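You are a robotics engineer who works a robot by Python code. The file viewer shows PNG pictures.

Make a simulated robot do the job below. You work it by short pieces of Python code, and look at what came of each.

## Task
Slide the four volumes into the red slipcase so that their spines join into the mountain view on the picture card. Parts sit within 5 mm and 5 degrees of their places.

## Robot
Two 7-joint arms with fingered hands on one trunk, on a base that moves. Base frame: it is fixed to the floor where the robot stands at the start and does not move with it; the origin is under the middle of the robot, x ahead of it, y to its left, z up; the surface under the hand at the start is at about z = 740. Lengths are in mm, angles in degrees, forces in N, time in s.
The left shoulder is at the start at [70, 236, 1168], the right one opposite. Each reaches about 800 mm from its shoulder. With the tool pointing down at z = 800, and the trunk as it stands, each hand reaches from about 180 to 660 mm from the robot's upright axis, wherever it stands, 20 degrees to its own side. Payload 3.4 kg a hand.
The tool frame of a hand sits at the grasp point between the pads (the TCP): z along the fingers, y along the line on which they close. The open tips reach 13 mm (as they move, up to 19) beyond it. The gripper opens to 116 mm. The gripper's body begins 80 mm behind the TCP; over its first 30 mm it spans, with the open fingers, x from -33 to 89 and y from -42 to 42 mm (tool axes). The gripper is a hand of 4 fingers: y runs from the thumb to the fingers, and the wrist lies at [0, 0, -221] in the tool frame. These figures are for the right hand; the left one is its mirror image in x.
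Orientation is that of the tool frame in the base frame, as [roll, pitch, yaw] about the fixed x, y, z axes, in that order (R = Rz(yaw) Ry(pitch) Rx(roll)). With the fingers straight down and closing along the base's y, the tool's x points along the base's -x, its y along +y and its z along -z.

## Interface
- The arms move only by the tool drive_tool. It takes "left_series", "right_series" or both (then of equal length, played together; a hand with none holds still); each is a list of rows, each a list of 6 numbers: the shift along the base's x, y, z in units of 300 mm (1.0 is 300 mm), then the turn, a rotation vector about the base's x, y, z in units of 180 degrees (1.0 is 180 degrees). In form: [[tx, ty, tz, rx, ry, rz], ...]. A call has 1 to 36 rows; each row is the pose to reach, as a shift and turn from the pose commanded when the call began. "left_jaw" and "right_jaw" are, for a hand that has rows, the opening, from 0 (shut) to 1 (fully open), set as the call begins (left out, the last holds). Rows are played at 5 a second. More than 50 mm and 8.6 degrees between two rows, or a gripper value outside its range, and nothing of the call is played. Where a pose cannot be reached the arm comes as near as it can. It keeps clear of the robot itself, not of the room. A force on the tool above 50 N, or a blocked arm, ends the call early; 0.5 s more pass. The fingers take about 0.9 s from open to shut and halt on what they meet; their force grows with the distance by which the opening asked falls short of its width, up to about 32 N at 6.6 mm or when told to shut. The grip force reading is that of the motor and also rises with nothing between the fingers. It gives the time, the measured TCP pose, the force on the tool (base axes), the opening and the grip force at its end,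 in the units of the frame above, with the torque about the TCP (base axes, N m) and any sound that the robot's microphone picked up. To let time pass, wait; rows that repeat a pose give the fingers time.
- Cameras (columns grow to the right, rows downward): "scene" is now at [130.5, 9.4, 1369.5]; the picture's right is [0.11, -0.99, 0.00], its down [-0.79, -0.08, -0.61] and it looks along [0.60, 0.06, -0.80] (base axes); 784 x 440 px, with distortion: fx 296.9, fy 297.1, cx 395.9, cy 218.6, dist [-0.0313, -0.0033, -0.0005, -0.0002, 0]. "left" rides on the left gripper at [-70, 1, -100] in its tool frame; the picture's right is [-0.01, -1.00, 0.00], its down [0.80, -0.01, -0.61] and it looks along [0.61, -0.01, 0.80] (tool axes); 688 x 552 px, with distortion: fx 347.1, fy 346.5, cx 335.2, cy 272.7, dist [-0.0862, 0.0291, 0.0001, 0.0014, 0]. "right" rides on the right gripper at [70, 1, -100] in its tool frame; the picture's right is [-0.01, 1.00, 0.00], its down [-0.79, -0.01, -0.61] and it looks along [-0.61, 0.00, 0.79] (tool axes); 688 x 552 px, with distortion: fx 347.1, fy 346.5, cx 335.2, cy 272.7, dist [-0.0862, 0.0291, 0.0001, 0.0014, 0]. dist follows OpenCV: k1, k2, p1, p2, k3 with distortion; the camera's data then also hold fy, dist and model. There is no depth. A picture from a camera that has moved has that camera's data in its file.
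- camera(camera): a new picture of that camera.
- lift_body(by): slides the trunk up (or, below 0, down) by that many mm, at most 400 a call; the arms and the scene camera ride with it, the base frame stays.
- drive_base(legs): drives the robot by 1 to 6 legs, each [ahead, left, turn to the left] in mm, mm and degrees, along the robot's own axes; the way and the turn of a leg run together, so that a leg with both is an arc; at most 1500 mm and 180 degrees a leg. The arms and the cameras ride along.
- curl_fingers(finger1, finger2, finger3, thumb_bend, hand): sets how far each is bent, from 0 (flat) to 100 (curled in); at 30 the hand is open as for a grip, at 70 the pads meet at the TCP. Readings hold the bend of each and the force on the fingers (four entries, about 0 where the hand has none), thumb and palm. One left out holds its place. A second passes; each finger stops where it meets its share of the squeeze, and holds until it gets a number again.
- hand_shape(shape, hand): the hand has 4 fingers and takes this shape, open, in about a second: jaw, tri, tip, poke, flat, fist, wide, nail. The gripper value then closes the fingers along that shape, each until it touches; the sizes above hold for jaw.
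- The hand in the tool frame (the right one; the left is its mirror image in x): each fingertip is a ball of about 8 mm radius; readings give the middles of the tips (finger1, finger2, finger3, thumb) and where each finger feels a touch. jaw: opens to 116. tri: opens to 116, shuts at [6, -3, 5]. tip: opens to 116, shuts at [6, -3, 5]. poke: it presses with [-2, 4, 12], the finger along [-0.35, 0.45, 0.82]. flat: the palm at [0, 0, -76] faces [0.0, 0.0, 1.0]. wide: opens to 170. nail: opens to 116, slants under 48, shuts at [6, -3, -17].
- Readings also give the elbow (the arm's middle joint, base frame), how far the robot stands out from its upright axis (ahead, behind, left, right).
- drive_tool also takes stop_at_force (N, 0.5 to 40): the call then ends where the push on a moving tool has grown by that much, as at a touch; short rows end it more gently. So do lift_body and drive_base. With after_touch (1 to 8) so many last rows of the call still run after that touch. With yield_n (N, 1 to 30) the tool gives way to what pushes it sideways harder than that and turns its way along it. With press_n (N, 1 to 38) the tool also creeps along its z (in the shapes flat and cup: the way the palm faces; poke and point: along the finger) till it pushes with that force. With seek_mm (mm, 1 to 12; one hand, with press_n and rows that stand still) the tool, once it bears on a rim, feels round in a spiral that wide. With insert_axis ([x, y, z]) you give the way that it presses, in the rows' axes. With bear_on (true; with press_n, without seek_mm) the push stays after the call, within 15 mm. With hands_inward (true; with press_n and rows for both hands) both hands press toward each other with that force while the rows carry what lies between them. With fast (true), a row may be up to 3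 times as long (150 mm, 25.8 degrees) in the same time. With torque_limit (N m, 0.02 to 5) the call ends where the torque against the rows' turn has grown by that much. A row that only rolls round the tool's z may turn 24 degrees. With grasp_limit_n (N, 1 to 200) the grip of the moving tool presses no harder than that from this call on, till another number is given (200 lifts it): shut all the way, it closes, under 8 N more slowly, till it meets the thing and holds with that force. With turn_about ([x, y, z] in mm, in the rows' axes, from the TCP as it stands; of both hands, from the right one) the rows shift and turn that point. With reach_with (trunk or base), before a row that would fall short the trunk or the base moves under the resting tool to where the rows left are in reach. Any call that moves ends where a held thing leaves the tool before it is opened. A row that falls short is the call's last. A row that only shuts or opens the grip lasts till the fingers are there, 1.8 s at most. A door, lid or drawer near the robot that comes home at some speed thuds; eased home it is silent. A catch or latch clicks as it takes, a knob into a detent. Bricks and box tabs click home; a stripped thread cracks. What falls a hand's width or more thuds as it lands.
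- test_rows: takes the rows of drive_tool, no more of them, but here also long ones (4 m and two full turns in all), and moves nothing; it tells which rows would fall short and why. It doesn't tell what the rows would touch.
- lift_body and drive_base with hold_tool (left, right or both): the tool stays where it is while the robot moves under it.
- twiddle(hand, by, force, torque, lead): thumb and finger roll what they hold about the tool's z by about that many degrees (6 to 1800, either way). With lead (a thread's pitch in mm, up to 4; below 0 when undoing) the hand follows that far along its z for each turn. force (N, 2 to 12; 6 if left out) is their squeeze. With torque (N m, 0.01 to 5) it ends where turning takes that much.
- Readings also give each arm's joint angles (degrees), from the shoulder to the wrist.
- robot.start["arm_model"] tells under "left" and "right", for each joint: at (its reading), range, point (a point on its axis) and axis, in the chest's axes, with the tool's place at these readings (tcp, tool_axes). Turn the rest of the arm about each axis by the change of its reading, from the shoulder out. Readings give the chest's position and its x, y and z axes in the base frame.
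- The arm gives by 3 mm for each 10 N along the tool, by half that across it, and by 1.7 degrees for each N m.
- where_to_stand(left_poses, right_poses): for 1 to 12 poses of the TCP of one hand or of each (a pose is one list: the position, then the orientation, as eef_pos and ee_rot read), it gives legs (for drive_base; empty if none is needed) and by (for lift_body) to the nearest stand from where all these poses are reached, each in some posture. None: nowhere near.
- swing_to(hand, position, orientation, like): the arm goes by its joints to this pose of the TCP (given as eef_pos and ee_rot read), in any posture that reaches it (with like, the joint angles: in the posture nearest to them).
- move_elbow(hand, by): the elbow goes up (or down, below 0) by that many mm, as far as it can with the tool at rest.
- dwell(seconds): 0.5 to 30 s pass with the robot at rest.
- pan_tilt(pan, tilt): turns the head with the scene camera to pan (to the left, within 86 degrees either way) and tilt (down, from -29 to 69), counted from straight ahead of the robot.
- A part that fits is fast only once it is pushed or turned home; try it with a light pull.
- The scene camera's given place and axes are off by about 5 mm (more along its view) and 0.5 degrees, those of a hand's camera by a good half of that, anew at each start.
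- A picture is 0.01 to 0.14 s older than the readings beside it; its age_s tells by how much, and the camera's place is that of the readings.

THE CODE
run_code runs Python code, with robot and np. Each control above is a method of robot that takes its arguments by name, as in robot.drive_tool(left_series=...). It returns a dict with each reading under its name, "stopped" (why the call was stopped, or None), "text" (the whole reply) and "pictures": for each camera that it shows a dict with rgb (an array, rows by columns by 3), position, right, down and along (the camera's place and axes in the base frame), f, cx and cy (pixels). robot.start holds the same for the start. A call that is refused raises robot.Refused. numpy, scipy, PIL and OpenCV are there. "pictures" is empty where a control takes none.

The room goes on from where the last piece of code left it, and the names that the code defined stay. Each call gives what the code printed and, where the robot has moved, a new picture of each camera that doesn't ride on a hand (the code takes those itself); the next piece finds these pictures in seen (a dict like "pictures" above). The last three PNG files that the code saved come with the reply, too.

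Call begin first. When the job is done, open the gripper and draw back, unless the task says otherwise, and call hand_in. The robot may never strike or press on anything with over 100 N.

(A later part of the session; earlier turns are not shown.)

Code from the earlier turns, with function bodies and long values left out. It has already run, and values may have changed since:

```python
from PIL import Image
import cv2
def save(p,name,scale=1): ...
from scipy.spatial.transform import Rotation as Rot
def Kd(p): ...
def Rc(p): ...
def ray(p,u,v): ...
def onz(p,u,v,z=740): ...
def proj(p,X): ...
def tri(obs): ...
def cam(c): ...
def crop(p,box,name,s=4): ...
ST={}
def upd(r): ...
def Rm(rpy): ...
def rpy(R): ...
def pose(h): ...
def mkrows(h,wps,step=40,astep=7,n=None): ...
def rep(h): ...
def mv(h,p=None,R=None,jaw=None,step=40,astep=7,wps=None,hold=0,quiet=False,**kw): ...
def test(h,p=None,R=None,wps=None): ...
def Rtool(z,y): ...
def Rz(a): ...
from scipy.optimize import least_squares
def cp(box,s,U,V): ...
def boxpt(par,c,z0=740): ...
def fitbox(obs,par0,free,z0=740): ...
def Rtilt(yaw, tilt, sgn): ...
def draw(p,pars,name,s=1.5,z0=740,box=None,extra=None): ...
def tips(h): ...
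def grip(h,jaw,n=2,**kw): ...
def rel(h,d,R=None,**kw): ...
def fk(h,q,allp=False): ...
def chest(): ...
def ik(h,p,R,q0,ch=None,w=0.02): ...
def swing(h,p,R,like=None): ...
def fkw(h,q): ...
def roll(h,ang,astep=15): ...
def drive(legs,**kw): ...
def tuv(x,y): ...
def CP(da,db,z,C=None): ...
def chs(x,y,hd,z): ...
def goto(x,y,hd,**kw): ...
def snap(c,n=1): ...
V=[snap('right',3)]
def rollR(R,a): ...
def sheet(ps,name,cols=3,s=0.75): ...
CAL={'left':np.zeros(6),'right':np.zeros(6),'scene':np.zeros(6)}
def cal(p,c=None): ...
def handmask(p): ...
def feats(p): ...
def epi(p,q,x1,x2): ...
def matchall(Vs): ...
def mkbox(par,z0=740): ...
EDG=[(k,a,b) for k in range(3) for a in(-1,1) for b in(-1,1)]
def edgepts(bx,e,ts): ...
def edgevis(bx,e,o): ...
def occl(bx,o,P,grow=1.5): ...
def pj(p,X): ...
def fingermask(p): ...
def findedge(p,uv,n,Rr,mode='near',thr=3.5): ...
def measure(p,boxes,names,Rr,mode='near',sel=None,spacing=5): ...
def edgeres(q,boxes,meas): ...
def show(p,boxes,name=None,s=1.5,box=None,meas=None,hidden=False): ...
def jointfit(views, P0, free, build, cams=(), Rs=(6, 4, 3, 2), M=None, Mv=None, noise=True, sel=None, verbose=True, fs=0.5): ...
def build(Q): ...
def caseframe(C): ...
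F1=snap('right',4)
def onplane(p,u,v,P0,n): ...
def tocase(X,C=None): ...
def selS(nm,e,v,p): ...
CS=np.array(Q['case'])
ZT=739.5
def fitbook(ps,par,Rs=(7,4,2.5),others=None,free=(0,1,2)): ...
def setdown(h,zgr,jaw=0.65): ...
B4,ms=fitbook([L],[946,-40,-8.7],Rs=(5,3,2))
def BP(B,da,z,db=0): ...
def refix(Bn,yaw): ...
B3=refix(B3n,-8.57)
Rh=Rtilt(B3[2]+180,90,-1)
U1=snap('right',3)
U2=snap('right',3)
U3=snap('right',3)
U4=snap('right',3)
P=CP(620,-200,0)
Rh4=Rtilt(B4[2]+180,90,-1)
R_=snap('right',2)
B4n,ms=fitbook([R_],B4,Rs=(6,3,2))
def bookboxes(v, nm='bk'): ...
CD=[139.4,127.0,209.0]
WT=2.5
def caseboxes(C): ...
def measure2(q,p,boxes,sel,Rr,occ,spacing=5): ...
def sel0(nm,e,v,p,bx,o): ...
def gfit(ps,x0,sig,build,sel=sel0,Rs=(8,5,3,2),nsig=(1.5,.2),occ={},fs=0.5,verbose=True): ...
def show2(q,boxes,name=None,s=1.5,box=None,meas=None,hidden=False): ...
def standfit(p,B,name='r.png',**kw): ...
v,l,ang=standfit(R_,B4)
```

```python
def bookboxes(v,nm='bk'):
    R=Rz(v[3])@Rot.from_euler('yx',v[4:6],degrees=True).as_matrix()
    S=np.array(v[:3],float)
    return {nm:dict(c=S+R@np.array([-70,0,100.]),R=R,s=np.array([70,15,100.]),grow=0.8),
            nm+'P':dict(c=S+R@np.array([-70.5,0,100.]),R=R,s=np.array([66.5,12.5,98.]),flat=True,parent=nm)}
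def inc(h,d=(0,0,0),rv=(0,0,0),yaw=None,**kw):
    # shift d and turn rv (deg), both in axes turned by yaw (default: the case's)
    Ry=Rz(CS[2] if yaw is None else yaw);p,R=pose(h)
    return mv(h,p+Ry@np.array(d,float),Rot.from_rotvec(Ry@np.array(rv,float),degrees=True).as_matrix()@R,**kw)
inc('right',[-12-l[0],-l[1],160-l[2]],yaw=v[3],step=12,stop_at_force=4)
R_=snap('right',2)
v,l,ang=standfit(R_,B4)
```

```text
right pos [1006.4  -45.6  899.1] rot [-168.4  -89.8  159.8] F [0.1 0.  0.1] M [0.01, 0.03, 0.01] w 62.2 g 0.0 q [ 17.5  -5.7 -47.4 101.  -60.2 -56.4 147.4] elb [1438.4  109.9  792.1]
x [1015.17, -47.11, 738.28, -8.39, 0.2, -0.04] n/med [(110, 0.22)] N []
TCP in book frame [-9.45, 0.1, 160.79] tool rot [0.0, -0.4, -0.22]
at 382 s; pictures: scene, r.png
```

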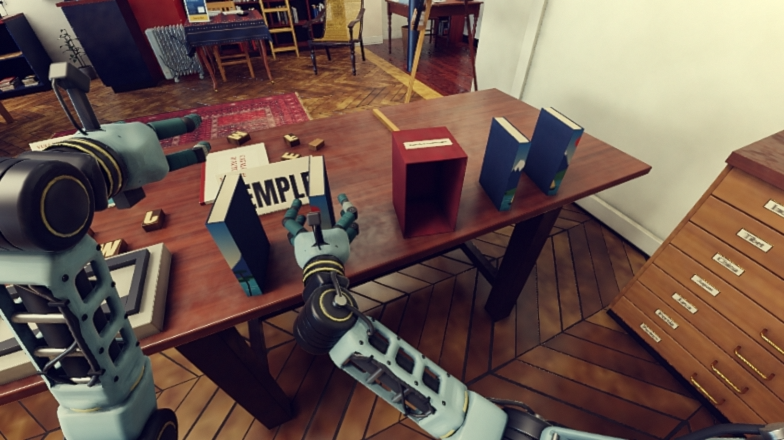

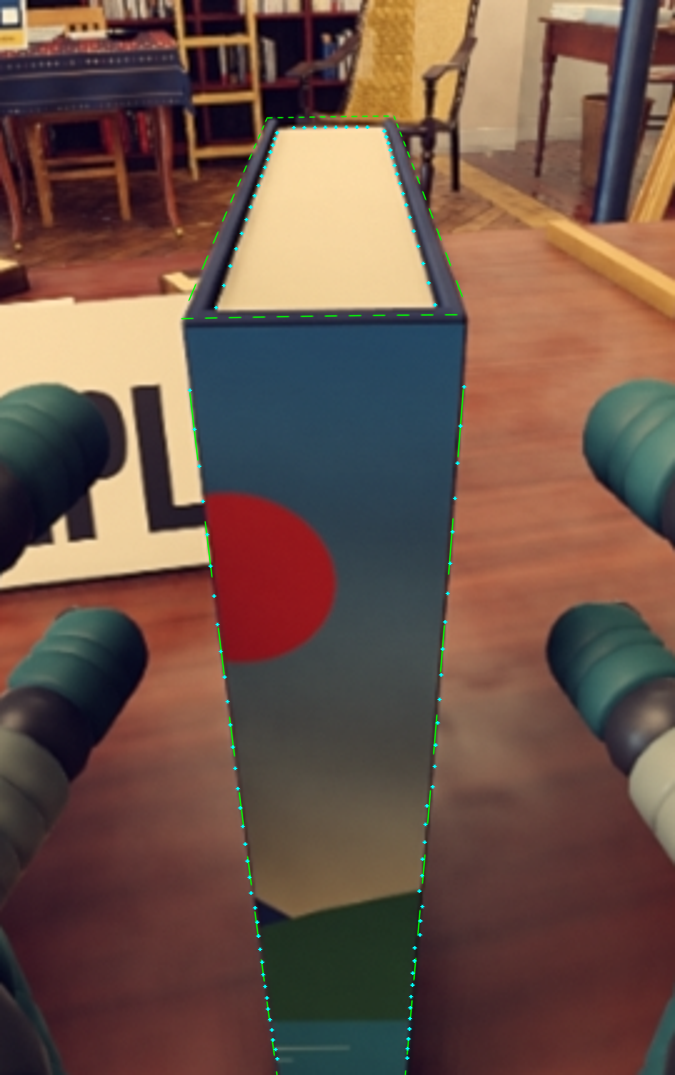

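```python
p=R_;q=cal(p);P,R=p['tcp']
print(p['tips'].tolist())
T=P+p['tips']@R.T
print(pj(q,T), pj(q,np.array([P+R@[19,0,4],P+R@[-19,0,4]])))
print('cam in tool',R.T@(p['position']-P), np.round(Rc(p)@R,4).tolist())
im=show2(q,{},None,s=4,box=(150,160,530,340))
for X in T:
    uv=(pj(q,X[None])[0]-[150,160]+.5)*4-.5;d=np.linalg.norm(X-q['position']);cv2.circle(im,(int(uv[0]),int(uv[1])),int(8*347/d*4*1.04),(255,255,0),1)
Image.fromarray(im).save('r.png')
```

```text
[[19.3, 39.1, 3.7], [-19.6, 39.6, 5.4], [-19.2, -39.2, 4.8], [19.8, -39.2, 3.8]]
[[451.3 201.7]
 [433.  289.4]
 [234.4 291.3]
 [211.9 202.9]] [[331.4 202.8]
 [333.1 291.5]]
cam in tool [ 70.1   1.4 -98.7] [[-0.0078, 1.0, 0.0007], [-0.7943, -0.0059, -0.6075], [-0.6075, -0.0053, 0.7942]]
at 382 s; pictures: r.png
```

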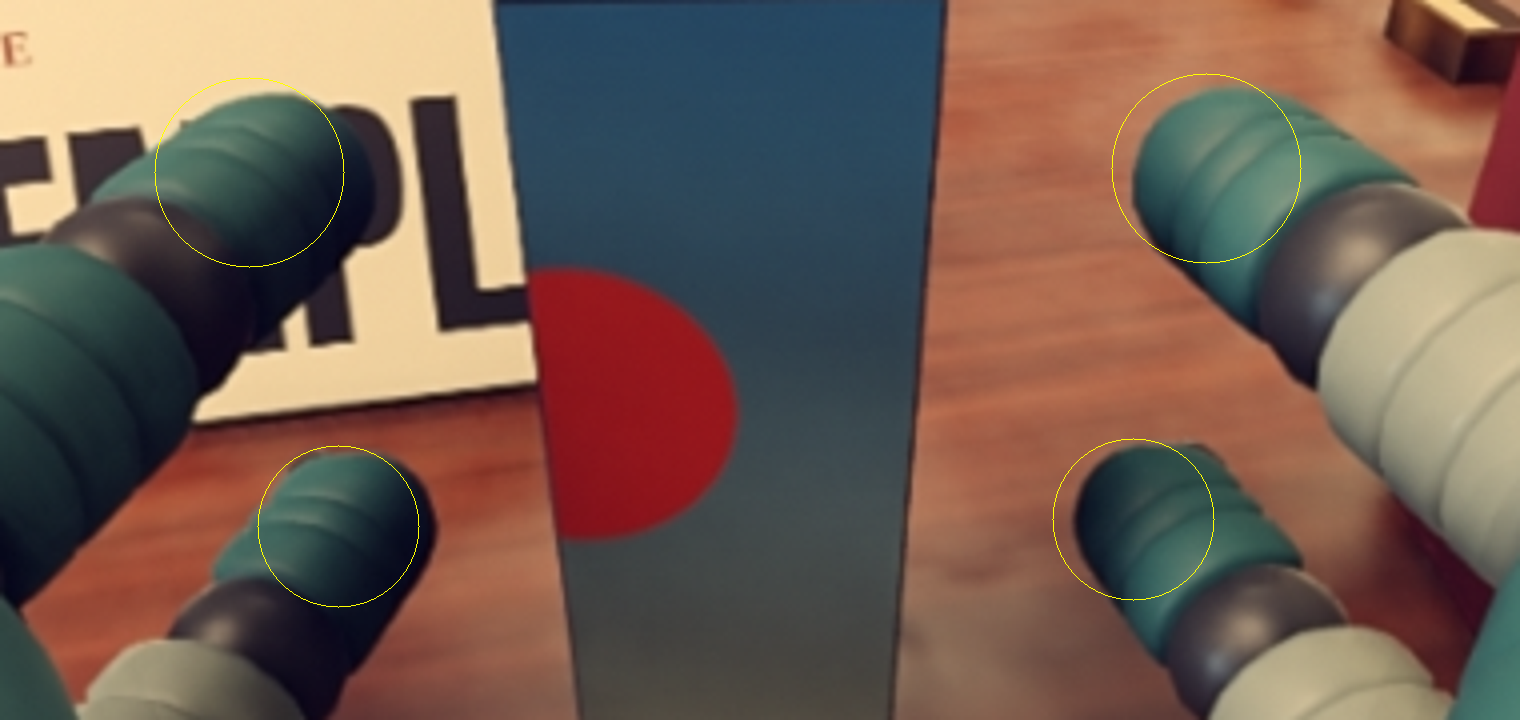

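```python
allR=V+[F1,U1,U2,U3,U4,R_]
A=np.array([p['tcp'][1].T@(p['position']-p['tcp'][0]) for p in allR]);print(np.round(A,1).tolist(),A.mean(0),A.std(0))
Rr_=Rot.from_matrix([Rc(p)@p['tcp'][1] for p in allR]);Rmean=Rr_.mean();print((Rr_*Rmean.inv()).as_rotvec(degrees=True).std(0).round(3).tolist())
MOUNT={'right':(A.mean(0),Rmean.as_matrix())}
def tcp_from_cam(p):
    t,Rm_=MOUNT[p['cam']];R=Rc(p).T@Rm_;return p['position']-R@t,R
for p in allR[-6:]: print(tcp_from_cam(p)[0],p['tcp'][0])
def bld(Q):
    B={'case':mkbox(list(Q['case'][:3])+CD,Q['z'][0])}
    for k in('b2','b3'): B[k]=mkbox(list(Q[k])+[140,30,200],Q['z'][0])
    return B
def selU(nm,e,v,p):
    if nm=='case': return v==1
    return e[0]==2 or (v==1 and e[2]==-1) or (v==1 and p['position'][2]<900)
Q,C,N,ms=jointfit([(p,['case','b2','b3']) for p in(U1,U2,U3,U4)],{'case':CS[:3],'b2':[900,595,-8.7],'b3':[B3[0],B3[1]-1.5,B3[2]],'z':[ZT]},{'b2':range(3),'b3':range(3),'case':[0,1]},bld,cams=['right'],sel=selU,Rs=(9,6,3,2))
print(np.round(N,2).tolist())
```

```text
[[70.0, 0.9, -99.9], [69.6, 0.4, -100.4], [70.8, 2.2, -99.7], [69.4, 1.5, -98.8], [70.8, 0.3, -99.5], [70.5, 0.0, -98.2], [71.0, 0.1, -100.2], [69.7, 0.6, -99.4], [71.0, 1.0, -100.3], [70.2, 2.2, -99.7], [69.7, 0.4, -99.3], [69.5, 0.6, -98.7], [70.1, 1.4, -98.7]] [ 70.2   0.9 -99.4] [0.6 0.7 0.7]
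[0.075, 0.082, 0.076]
[1075.3  178.3  903.2] [1075.4  178.4  903.7]
[1069.8  402.1  858.6] [1069.1  402.5  859.6]
[1090.4  399.3  899. ] [1090.6  400.8  899.3]
[1089.6  398.1  900.7] [1089.7  398.4  901.2]
[1029.9  409.8  909.4] [1030.7  410.2  910.1]
[1005.8  -45.   898.9] [1006.4  -45.6  899.1]
b2 [897.17, 595.36, -8.09]
b3 [911.24, 425.46, -9.79]
case [923.56, 199.82, -8.71]
right [-1.05, 0.69, 1.0, -0.11, -0.0, -0.17]
n/med [(186, 0.14), (190, 0.21), (177, 0.18), (154, 0.18)]
[[-0.06, 0.32, -0.21, 0.05, 0.02, -0.04], [0.05, -0.43, -0.14, -0.12, 0.03, -0.02], [0.1, 0.08, 0.25, 0.04, -0.05, 0.01], [-0.11, 0.04, 0.1, 0.02, -0.0, 0.04]]
at 382 s; pictures: none, as the robot has not moved
```

```python
CAL['right']=np.array([-1.15,0.5,0.5,0,-0.02,-0.2]);MOUNT['right']=(np.array([70.1,0.8,-99.6]),MOUNT['right'][1])
_snap=snap
def snap(c,n=1):
    p=_snap(c,n)
    if c in MOUNT: p['tcp_read']=p['tcp'];p['tcp']=tcp_from_cam(p)
    return p
R_=snap('right',2)
v,l,ang=standfit(R_,B4)
inc('right',[-12-l[0],-l[1],0],yaw=v[3])
R_=snap('right',2)
v,l,ang=standfit(R_,B4)
grip('right',0)
G0=snap('right',2)
v0,l,ang=standfit(G0,B4)
inc('right',[0,0,12],step=4,hold=3);print(ST['right_mean force'])
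def handfit(p,vg,name='r.png'):
    v,qs,ms=gfit([p],vg,[5,5,5,3,3,3],bookboxes,nsig=None)
    if name: show2(qs[0],bookboxes(v),name,s=2.5,box=(200,30,470,460),meas=ms[0])
    P,R=p['tcp'];bx=bookboxes(v)['bk']
    l=bx['R'].T@(P-v[:3]);ang=Rot.from_matrix(bx['R'].T@R@Rtilt(180,90,-1).T).as_rotvec(degrees=True)
    print('TCP in book frame',np.round(l,2).tolist(),'tool rot',np.round(ang,2).tolist())
    return v,(R.T@(v[:3]-P),R.T@bx['R'])
G1=snap('right',2)
v1,HB=handfit(G1,v0+[0,0,12,0,0,0])
```

```text
x [1014.43, -48.25, 738.47, -8.44, 0.23, -0.01] n/med [(110, 0.23)] N []
TCP in book frame [-9.8, 2.03, 160.51] tool rot [0.01, -0.45, -0.14]
right pos [1003.1  -47.7  898.7] rot [-155.   -89.7  146.6] F [-0.9 -0.6 -0.3] M [0.02, 0.02, -0.01] w 62.2 g 0.0 q [ 18.   -6.1 -47.3 100.1 -60.3 -56.2 147.7] elb [1437.9  111.6  790.7]
x [1015.38, -50.24, 739.65, -8.45, 0.26, -0.08] n/med [(108, 0.22)] N []
TCP in book frame [-11.99, 0.45, 160.47] tool rot [-0.01, -0.39, -0.15]
right pos [1002.6  -47.8  898.6] rot [ 166.7  -89.7 -175.4] F [-1.2  0.2 -0.3] M [0.06, -0.08, 0.01] w 26.1 g 32.1 q [ 18.1  -6.2 -47.3 100.  -60.3 -56.3 147.5] elb [1437.9  111.6  790.7]
  tips [[18.5, 20.3, 3.8], [-19.0, 19.4, 4.1], [-19.0, -19.6, 4.0], [19.6, -18.9, 4.0]] ff [30.4, 30.0, 27.8, 0.0, 32.9, 0.1]
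x [1014.2, -49.39, 737.93, -8.27, 0.16, -0.25] n/med [(81, 0.2)] N []
TCP in book frame [-12.23, -0.73, 160.43] tool rot [0.26, -0.33, -0.39]
right pos [1005.2  -47.5  912.1] rot [-134.   -89.8  125.7] F [ 0.7  0.  -5.4] M [-0.02, -0.32, -0.03] w 26.1 g 31.8 q [ 18.4  -6.9 -46.9 101.6 -59.1 -57.  145.1] elb [1430.5  105.   790.1]
[0.02, -0.11, -5.54]
x [1017.94, -49.45, 752.16, -7.84, -0.69, -0.21] n/med [(78, 0.13)] N []
TCP in book frame [-12.45, -0.83, 160.99] tool rot [0.08, 0.63, -0.72]
at 387 s; pictures: scene, r.png
```

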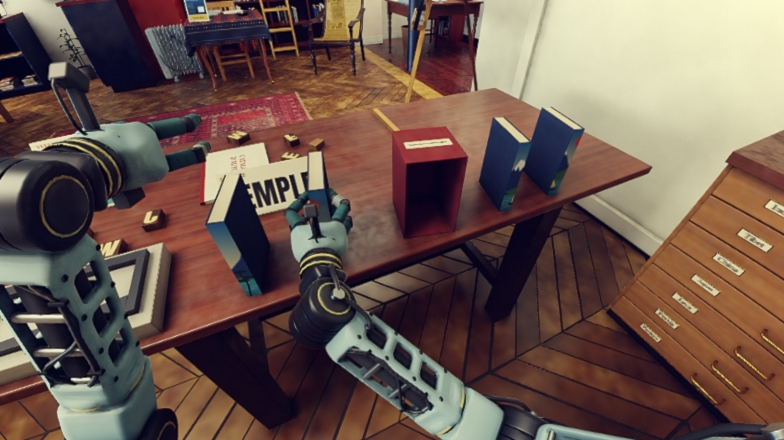

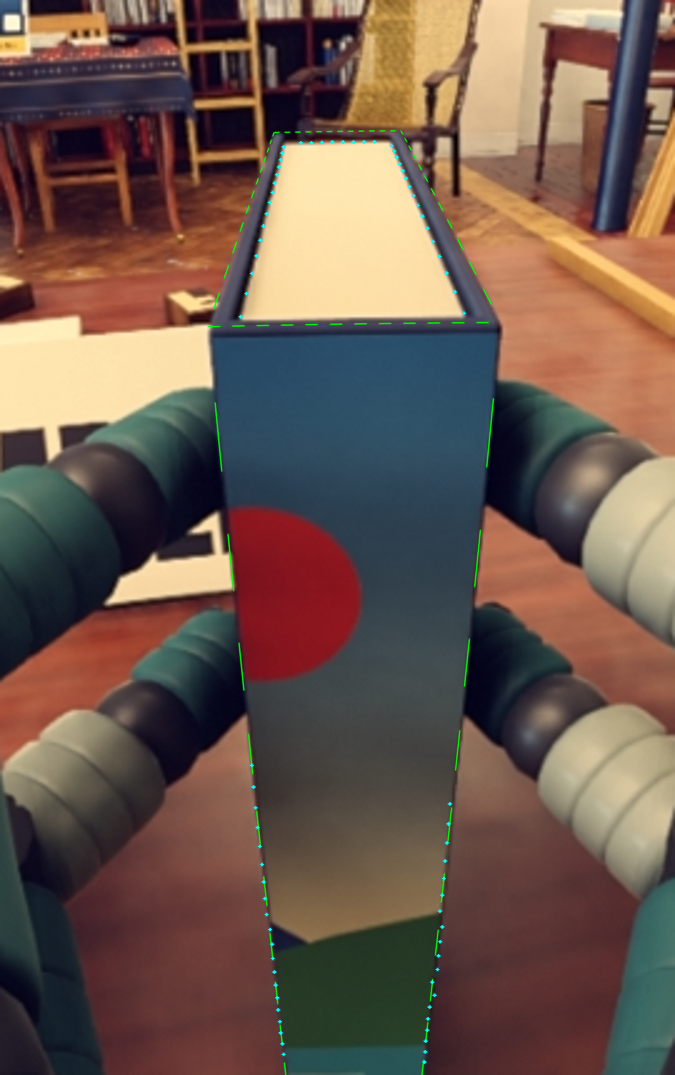

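```python
t=tocase(pose('right')[0]);print(t)
inc('right',[148-t[0],0,0],step=20,quiet=True)
inc('right',[0,41-t[1],0],step=25)
Ro=Rtilt(121.6,100,1)
wp=[(CP(220,-400,300),Rtilt(160,85,1)),(CP(220,-260,200),Rtilt(130,95,1)),(CP(145,-135,100),Ro)]
r=test('left',wps=wp)
if 'every row' in r['text']:
    mv('left',wps=wp,jaw=1,step=25,astep=6)
    OL=snap('left',3);OR=snap('right',3)
    def heldv(p,HB):
        P,R=p['tcp'];S=P+R@HB[0];Rb=R@HB[1];e=Rot.from_matrix(Rb).as_euler('yxz',degrees=True)
        return np.r_[S,e[2],e[0],e[1]]
    vg=heldv(OR,HB);print(vg)
    B={**bookboxes(vg),**caseboxes(CS)}
    show(OL,B,'l.png',s=1.6);show(OR,B,'r.png',s=1.6)
```

```text
[  47.4 -232.6  172.6]
right pos [1133.3  133.2  913.3] rot [-24.2 -89.8  15.7] F [ 0.4  0.1 -5.9] M [-0.06, -0.29, 0.0] w 26.1 g 32.2 q [ -8.7  33.  -30.1 144.1 -44.4 -54.4 147.8] elb [1573.4  277.4  806. ]
left hand would fall short: row 1, 2, 3, 4, 5, 6, 7, 8, 9 (row 1: joint 4 at its end (1 is at the shoulder); short by 6.0 mm and 1.0 degrees; another posture of the arm reaches the last pose; with reach_with the robot looks for a place from which the rows are in reach)
left fingertips at the last pose, as now bent (base frame): [[1078.0, 11.0, 860.0], [1074.0, 15.0, 823.0], [1152.0, 64.0, 823.0], [1155.0, 58.0, 859.0]]
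at 391 s; pictures: scene
```

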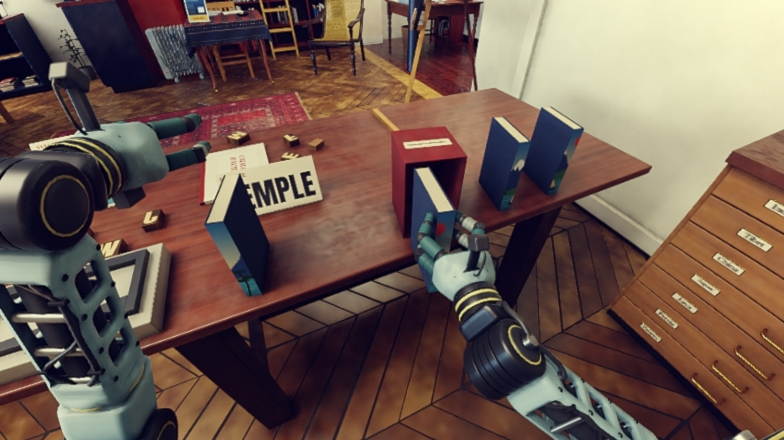

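```python
r=drive([[-90,0,0]]);rep('right');print(tocase(pose('right')[0]))
r=drive([[0,-50,0]]);rep('right');print(tocase(pose('right')[0]))
r=inc('right',[0,0,0],hold=1);print(tocase(pose('right')[0]))
print(r['text'][-900:])
```

```text
base [1670.6, -110.0, 171.6] [581.0, 263.0, 328.0, 446.0]
right pos [1222.4  121.8  913.3] rot [-13.4 -89.9   4.6] F [-0.1  0.7 -5.9] M [-0.06, -0.31, 0.01] w 26.1 g 31.7 q [ -8.7  32.9 -30.1 144.  -44.5 -54.5 147.8] elb [1665.9  264.5  801.7]
[236.5 -32.4 173.8]
base [1675.1, -64.3, 171.4] [581.0, 263.0, 327.0, 447.0]
right pos [1232.4  171.4  912.6] rot [-34.9 -89.8  26.2] F [ 0.1  0.  -5.9] M [-0.02, -0.28, 0.01] w 26.1 g 32.5 q [ -8.7  32.9 -30.1 144.1 -44.6 -54.5 147.8] elb [1675.6  313.6  803.5]
[238.9  18.2 173.1]
right pos [1229.7  167.8  913.6] rot [ -8.3 -89.9  -0.4] F [-0.4 -0.2 -5.3] M [-0.04, -0.28, -0.01] w 26.1 g 32.4 q [ -8.5  32.7 -30.3 144.  -44.6 -54.6 147.6] elb [1672.2  313.5  803.2]
[236.7  14.2 174.1]
 [-0.4, -0.2, -5.3]
right_mean force: [0.21, -0.2, -5.55]
right_moment: [-0.04, -0.28, -0.01]
right_width: 26.1
right_grasp_force: 32.4
right_shape: jaw
right_bend: [62.0, 62.0, 63.0, 61.0]
right_finger forces: [29.2, 32.3, 30.4, 0.0, 30.9, 0.1]
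right_fingertips: [[18.5, 20.3, 3.8], [-19.0, 19.4, 4.1], [-19.0, -19.6, 4.0], [18.9, -19.5, 3.6]]
right_touch: [[19.0, 16.3, 3.9], [-18.1, 15.6, 4.1], [-18.6, -14.6, 3.9], [18.7, -14.0, 4.0]]
right_joint angles: [-8.5, 32.7, -30.3, 144.0, -44.6, -54.6, 147.6]
right_elbow: [1672.2, 313.5, 803.2]
right joints allow a turn about the tool's z of: [70.0, -360.0]
trunk travel left (down, up): [-549.0, 391.0]
robot x, y, heading: [1675.1, -64.3, 171.4]
stands out: [581.0, 263.0, 328.0, 445.0]
chest position: [1673.2, -61.5, 1042.7]
chest axes: [[-0.9891, 0.1474, -0.0026], [-0.1474, -0.9891, 0.0004], [-0.0025, 0.0008, 1.0]]
head pan, tilt: [-11.9, 42.1]
at 395 s; pictures: scene
```

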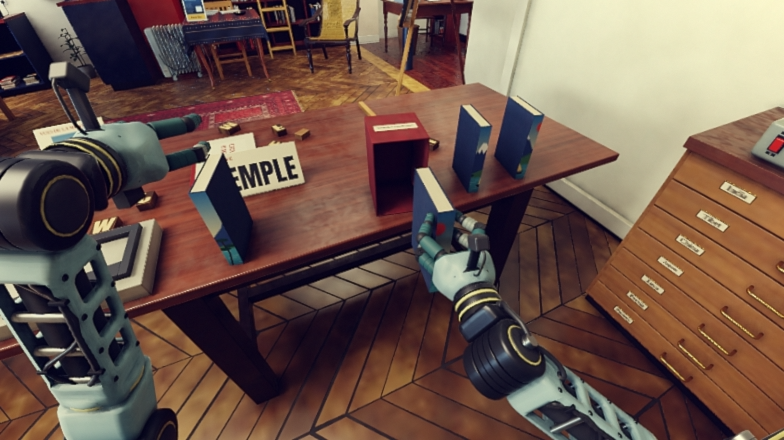

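```python
inc('right',[-45,0,0],step=15,quiet=True);t=tocase(pose('right')[0]);print(t)
inc('right',[146-t[0],41-t[1],-4],step=15);print(tocase(pose('right')[0]))
Ro=Rtilt(121.6,100,1)
print(tocase(pose('left')[0]))
wp=[(CP(180,-280,280),Rtilt(145,85,1)),(CP(170,-200,170),Rtilt(128,95,1)),(CP(145,-135,100),Ro)]
r=test('left',wps=wp)
def heldv(p,HB):
    P,R=p['tcp'];S=P+R@HB[0];Rb=R@HB[1];e=Rot.from_matrix(Rb).as_euler('yxz',degrees=True)
    return np.r_[S,e[2],e[0],e[1]]
if 'every row' in r['text']:
    mv('left',wps=wp,jaw=1,step=25,astep=6)
    OL=snap('left',3);OR=snap('right',3)
    vg=heldv(OR,HB);print(vg)
    B={**bookboxes(vg),**caseboxes(CS)}
    show(OL,B,'l.png',s=1.6);show(OR,B,'r.png',s=1.6)
```

```text
[192.5  16.7 173.6]
right pos [1141.6  206.4  907.8] rot [-19.4 -89.8  10.7] F [ 0.4  1.1 -5.5] M [-0.03, -0.29, 0.01] w 25.6 g 31.9 q [  5.8  30.9 -25.7 127.4 -32.1 -47.4 146.1] elb [1609.7  316.3  806. ]
[143.8  39.  168.3]
[ 153.2 -363.2  331.1]
every row is in reach
left fingertips at the last pose, as now bent (base frame): [[1078.0, 11.0, 859.0], [1074.0, 15.0, 822.0], [1152.0, 64.0, 822.0], [1155.0, 58.0, 858.0]]
left pos [1116.7   32.4  837.9] rot [ -1.3  79.9 120.2] F [-1.  -0.8 -0.1] M [-0.04, 0.04, -0.04] w 116.0 g 0.0 q [  9.6   8.6 -21.7  94.  105.2 -27.3   1.4] elb [1493.1 -305.4  781.3]
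[1156.4  204.7  745.7   -8.    -0.5   -0.1]
at 402 s; pictures: scene, l.png, r.png
```

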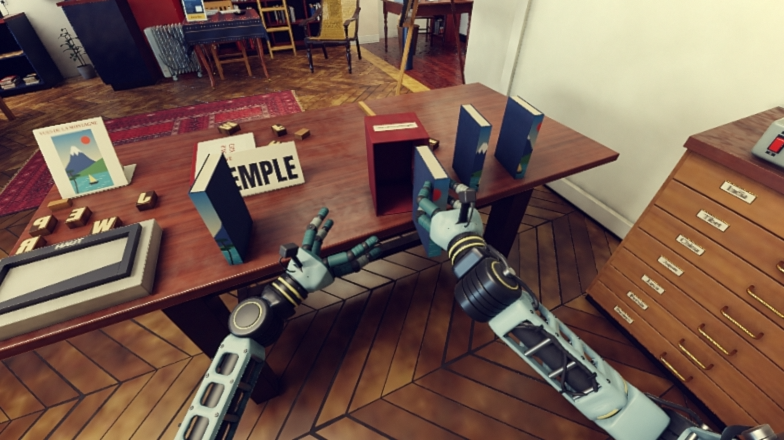

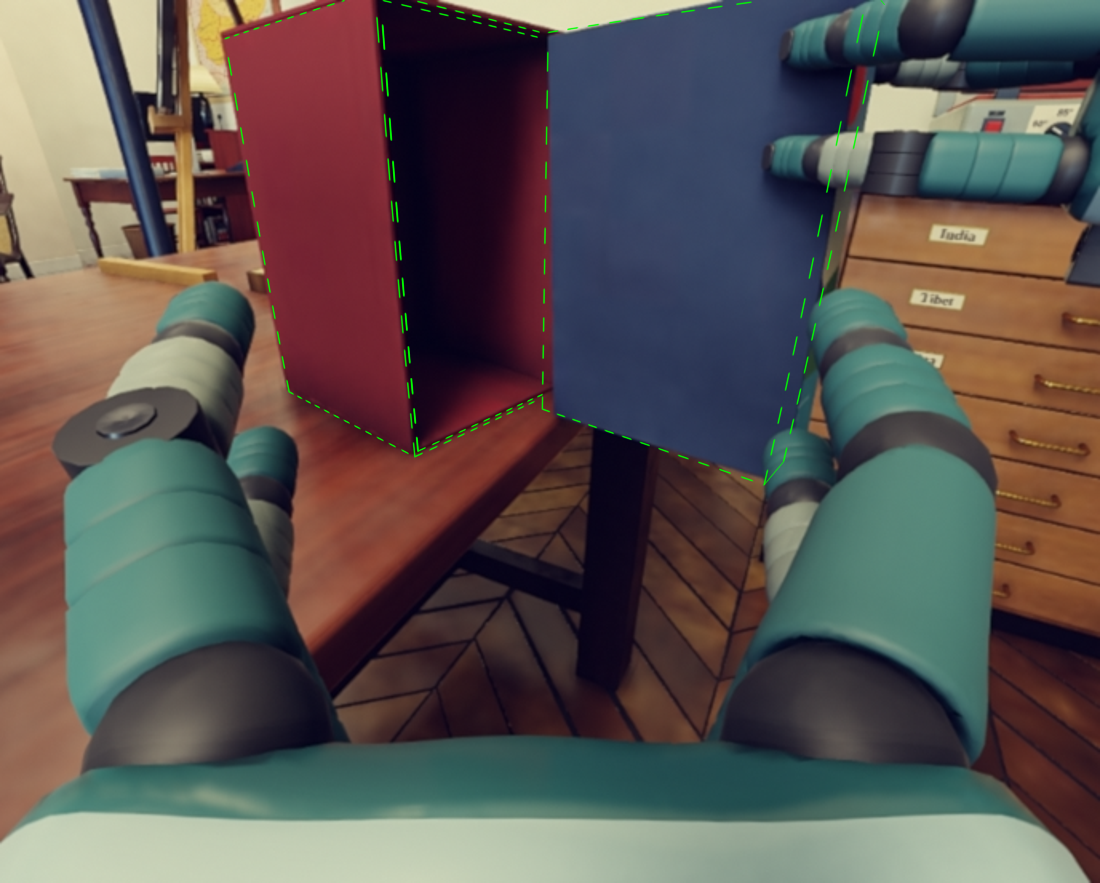

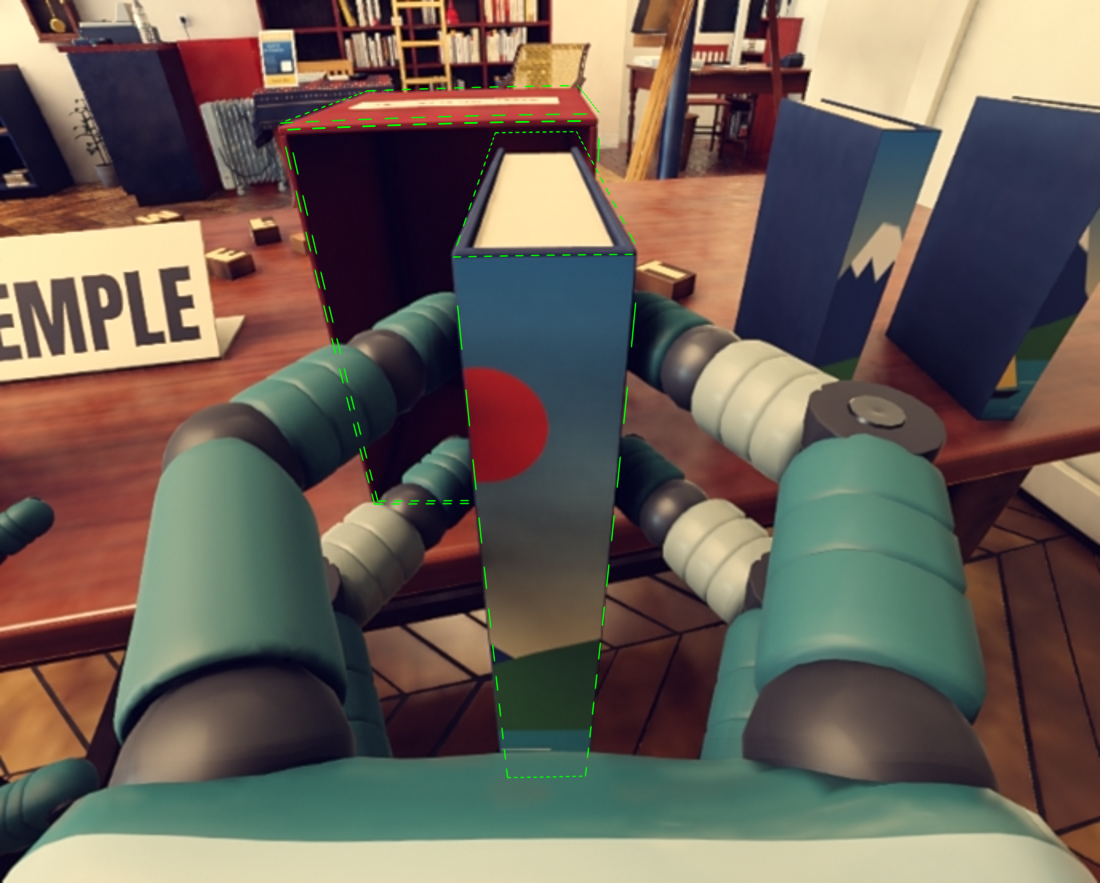

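```python
_fm=fingermask
def measure2(q,p,boxes,sel,Rr,occ,spacing=5):
    o=q['position'];m0=fingermask(p);H,W=m0.shape;res=[]
    m1=np.full_like(m0,255);m1[460:]=0
    for nm,bx in boxes.items():
        m=m1 if (nm in('bk','bkP') and p['cam']==HOLD) else m0
        for e in EDG:
            v=edgevis(bx,e,o)
            if v==0 or not sel(nm,e,v,p,bx,o): continue
            E=pj(q,edgepts(bx,e,np.linspace(-1,1,9)));Lpx=np.linalg.norm(np.diff(E,axis=0),axis=1).sum()
            N=int(np.clip(Lpx/spacing,3,40));ts=np.linspace(-0.92,0.92,N)
            if bx['s'][e[0]]<20: ts=np.linspace(-.7,.7,max(N,10))
            P=edgepts(bx,e,ts);Pc=(P-o)@Rc(q).T
            ok=(Pc[:,2]>20)&(np.hypot(Pc[:,0],Pc[:,1])<1.6*Pc[:,2])
            for n2,b2 in list(boxes.items())+list(occ.items()):
                if n2==nm or n2==bx.get('parent') or b2.get('flat'): continue
                if n2=='case' and nm[:2]=='bk':
                    l=(P-b2['c'])@b2['R'];ok&=(l[:,0]>b2['s'][0]+1);continue
                ok&=~occl(b2,o,P,b2.get('grow',1.0))
            uv=pj(q,P);d=pj(q,edgepts(bx,e,ts+1e-3))-uv;ln=np.linalg.norm(d,axis=1);d/=ln[:,None]+1e-12
            n=np.c_[-d[:,1],d[:,0]]
            ok&=(uv[:,0]>5)&(uv[:,0]<W-6)&(uv[:,1]>5)&(uv[:,1]<H-6)&(ln*2000>8)
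            ii=np.where(ok)[0];ii=ii[m[uv[ii,1].astype(int),uv[ii,0].astype(int)]>0]
            if len(ii)<2: continue
            off=findedge(p,uv[ii],n[ii],Rr,'max' if (nm[-1]=='P' or Rr>5) else 'near');g=~np.isnan(off)
            if g.sum()<2: continue
            ii=ii[g];res.append((nm,e,ts[ii],uv[ii]+off[g,None]*n[ii],n[ii]))
    return res
HOLD='right'
def inhand(p,HB,Rs=(14,8,4,2.5)):
    vg=heldv(p,HB)
    v,qs,ms=gfit([p],vg,[8,5,5,3,4,3],bookboxes,nsig=None,Rs=Rs,verbose=False)
    P,R=p['tcp'];bx=bookboxes(v)['bk']
    l=bx['R'].T@(P-v[:3]);ang=Rot.from_matrix(bx['R'].T@R@Rtilt(180,90,-1).T).as_rotvec(degrees=True)
    print('t',ST['t'],'TCP in book',np.round(l,2).tolist(),'tool rot',np.round(ang,2).tolist())
    return v,(R.T@(v[:3]-P),R.T@bx['R']),qs[0],ms[0]
v,HB,q,m_=inhand(OR,HB)
show2(q,bookboxes(v),'r.png',s=2.5,box=(200,30,470,470),meas=m_)
upd(robot.dwell(seconds=5))
OR=snap('right',2)
v,HB,q,m_=inhand(OR,HB,Rs=(8,4,2.5))
```

```text
t 401.9 TCP in book [-11.91, -0.54, 161.12] tool rot [0.2, 2.98, -0.24]
t 406.9 TCP in book [-11.75, -0.49, 161.1] tool rot [0.18, 3.05, -0.18]
at 407 s; pictures: scene, r.png
```

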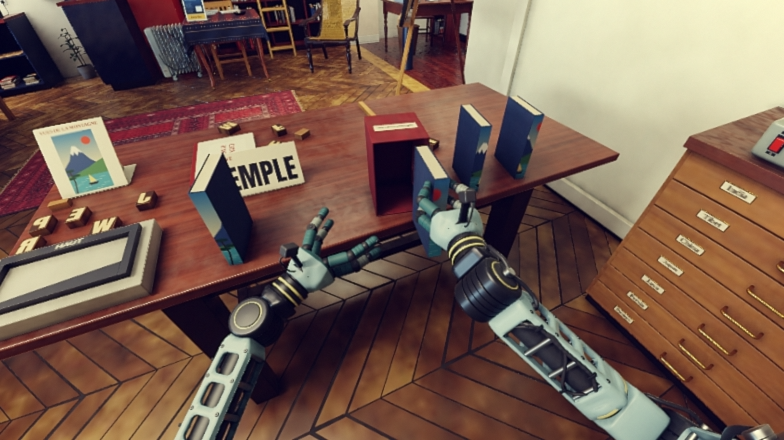

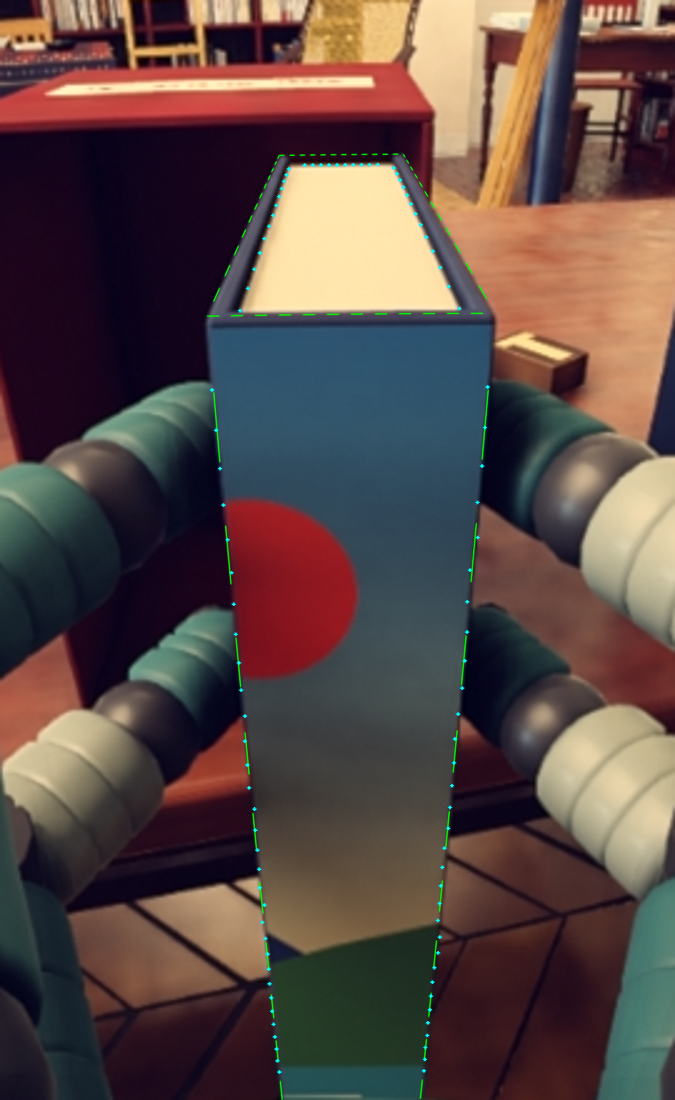

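```python
def relstate(v,C):
    bx=bookboxes(v)['bk'];out={}
    for nm,c in dict(FT=(-1,0,1),FB=(-1,0,-1),ST=(1,0,1),SB=(1,0,-1)).items():
        out[nm]=tocase(bx['c']+bx['R']@(bx['s']*c),list(C[:3])+CD)
    out['ang']=np.array([v[5],v[4],v[3]-C[2]])
    return out
INS={}
def look(useL=True,Rs=(8,4,2.5,2),pics=True,caseSig=(.3,.3,.1)):
    global HB,OR,OL,LAST
    OR=snap('right',2);ps=[OR]
    v,HB,q,m_=inhand(OR,HB,Rs=(10,5,2.5))
    if useL: OL=snap('left',2);ps.append(OL)
    def bld(x): return {**bookboxes(x[:6]),**caseboxes(x[6:9])}
    x,qs,ms=gfit(ps,np.r_[v,CS[:3]],[3,3,3,1,1,1]+list(caseSig),bld,Rs=Rs,nsig=(2,.3),occ=INS)
    s=relstate(x[:6],x[6:9]);print({k:np.round(w,1).tolist() for k,w in s.items()})
    if pics:
        B=bld(x)
        show2(qs[0],B,'r.png',s=3.5,box=(150,30,520,260),meas=ms[0])
        if useL: show2(qs[1],B,'l.png',s=2.6,box=(100,0,600,400),meas=ms[1])
    LAST=(x,qs,ms);return s
inc('right',[0,0,0],[0,3,0],quiet=True)
p,R=pose('left');mv('left',p+[0,0,15],Rtilt(121.6,107,1),quiet=True)
s=look()
```

```text
t 408.7 TCP in book [-11.92, -0.47, 161.07] tool rot [0.16, 3.13, -0.14]
x [1156.97, 204.45, 747.14, -8.33, -0.05, -0.17, 924.6, 200.13, -8.7] n/med [(149, 0.22), (218, 0.14)] N [0.73, 1.02, -2.93, -0.03, 0.07, 0.27, -1.36, 0.16, 1.25, 0.28, -0.18, -0.08]
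{'FT': [19.2, 39.1, 207.5], 'FB': [19.3, 38.5, 7.5], 'ST': [159.2, 40.0, 207.6], 'SB': [159.3, 39.4, 7.6], 'ang': [-0.2, -0.0, 0.4]}
at 409 s; pictures: scene, r.png, l.png
```

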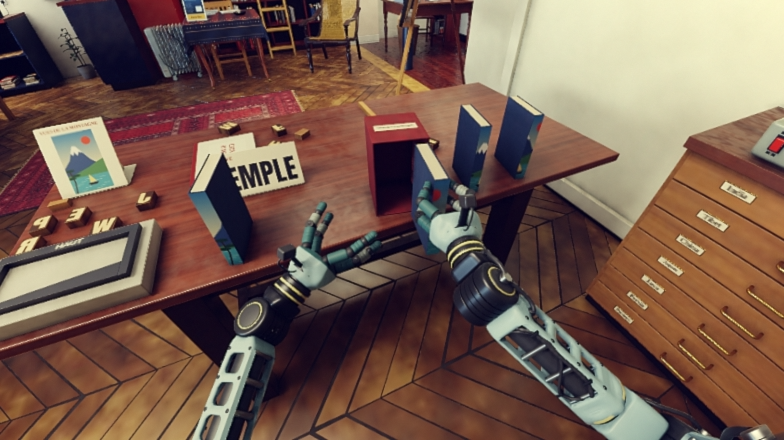

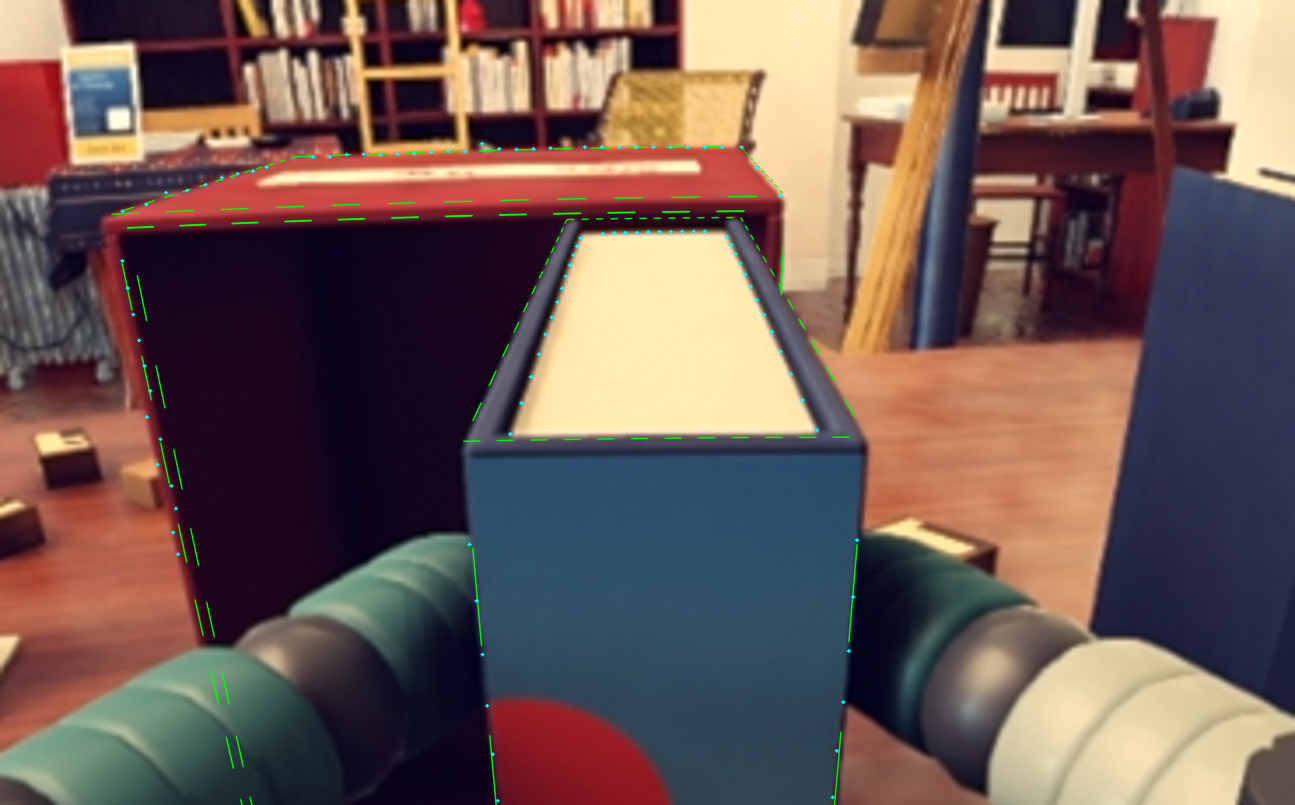

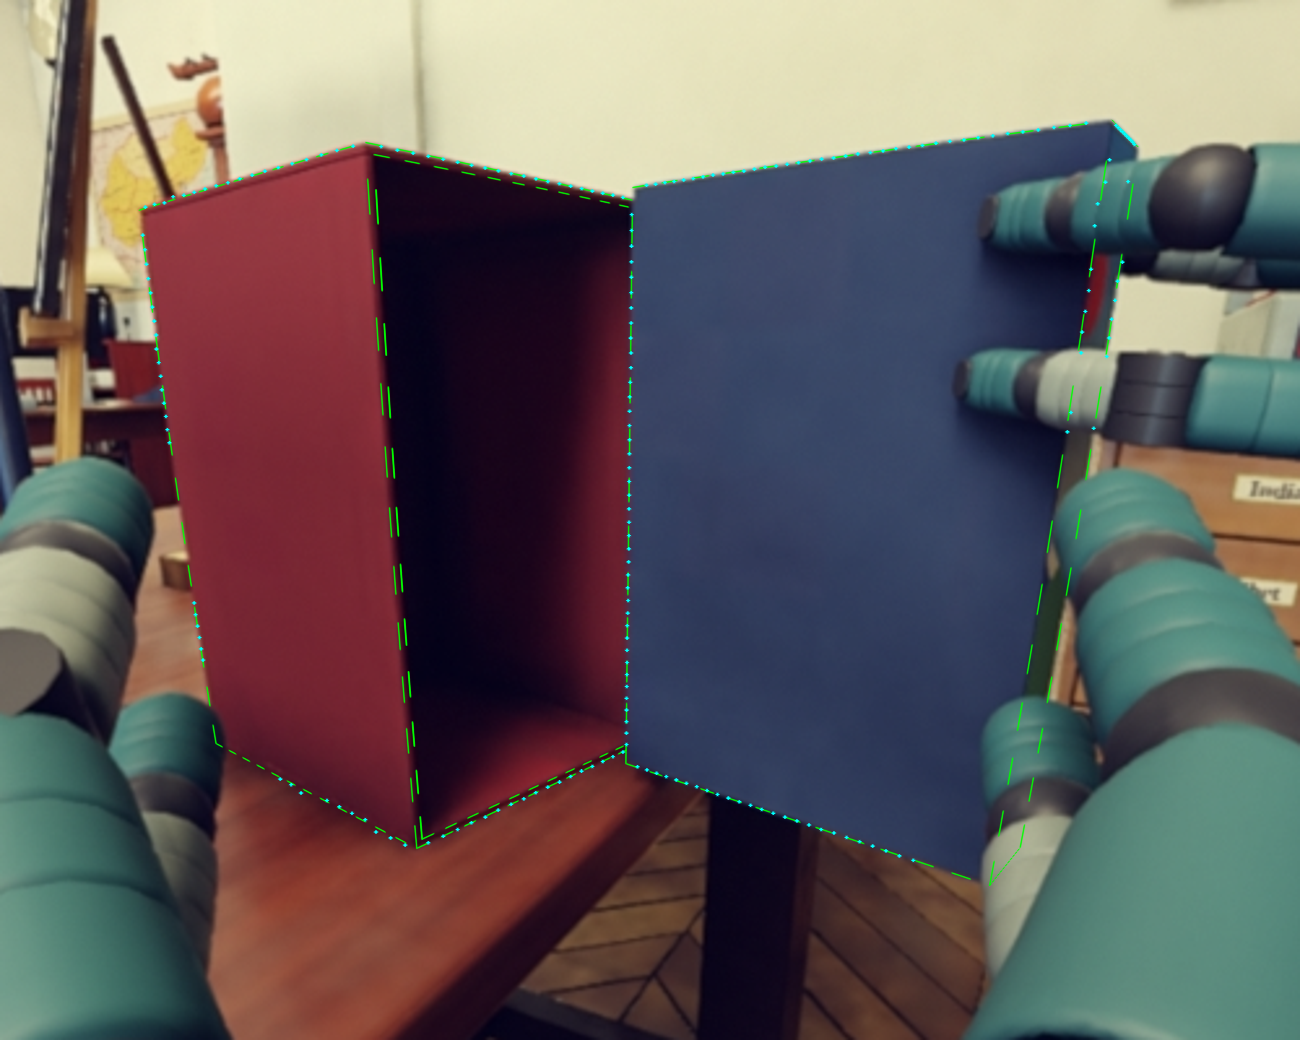

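```python
def sel0(nm,e,v,p,bx,o):
    l=bx['R'].T@(o-bx['c'])
    if nm=='case': return v==1 or (e[0]==0 and e[2]==1)
    if nm=='caseM':
        if e==(1,1,1): return True
        if e[0]==2 and e[1]==1: return e[2]==-1 and len(INS)<4 and not LASTBOOK
        return False
    if nm[-1]=='P':
        if l[2]<bx['s'][2]+10: return False
        if e[0]==0 and e[2]==1: return e[1]*l[1]<12
        return e==(1,-1,1) and abs(l[1])<25
    if abs(l[1])<25 and e[0]!=2 and e[2]==1: return False
    if p['cam']!=HOLD and nm=='bk' and e[0]!=0 and e[1]==1: return False
    return True
LASTBOOK=False
gfit.__defaults__=(sel0,)+gfit.__defaults__[1:]
inc('right',[-15,1.5,-3],[0.17,0,-0.3],step=5,quiet=True)
s=look(Rs=(5,3,2,2))
```

```text
t 410.2 TCP in book [-11.97, -0.42, 161.08] tool rot [0.11, 3.17, -0.06]
x [1142.03, 209.64, 744.82, -8.53, -0.25, -0.24, 924.57, 200.06, -8.78] n/med [(199, 0.22), (227, 0.16)] N [1.62, 0.09, -2.94, 0.19, -0.02, 0.05, 1.2, -0.58, 1.85, 0.21, 0.14, 0.16]
{'FT': [2.9, 42.9, 204.7], 'FB': [3.8, 42.0, 4.7], 'ST': [142.9, 43.5, 205.3], 'SB': [143.8, 42.7, 5.3], 'ang': [-0.2, -0.3, 0.2]}
at 410 s; pictures: scene, r.png, l.png
```

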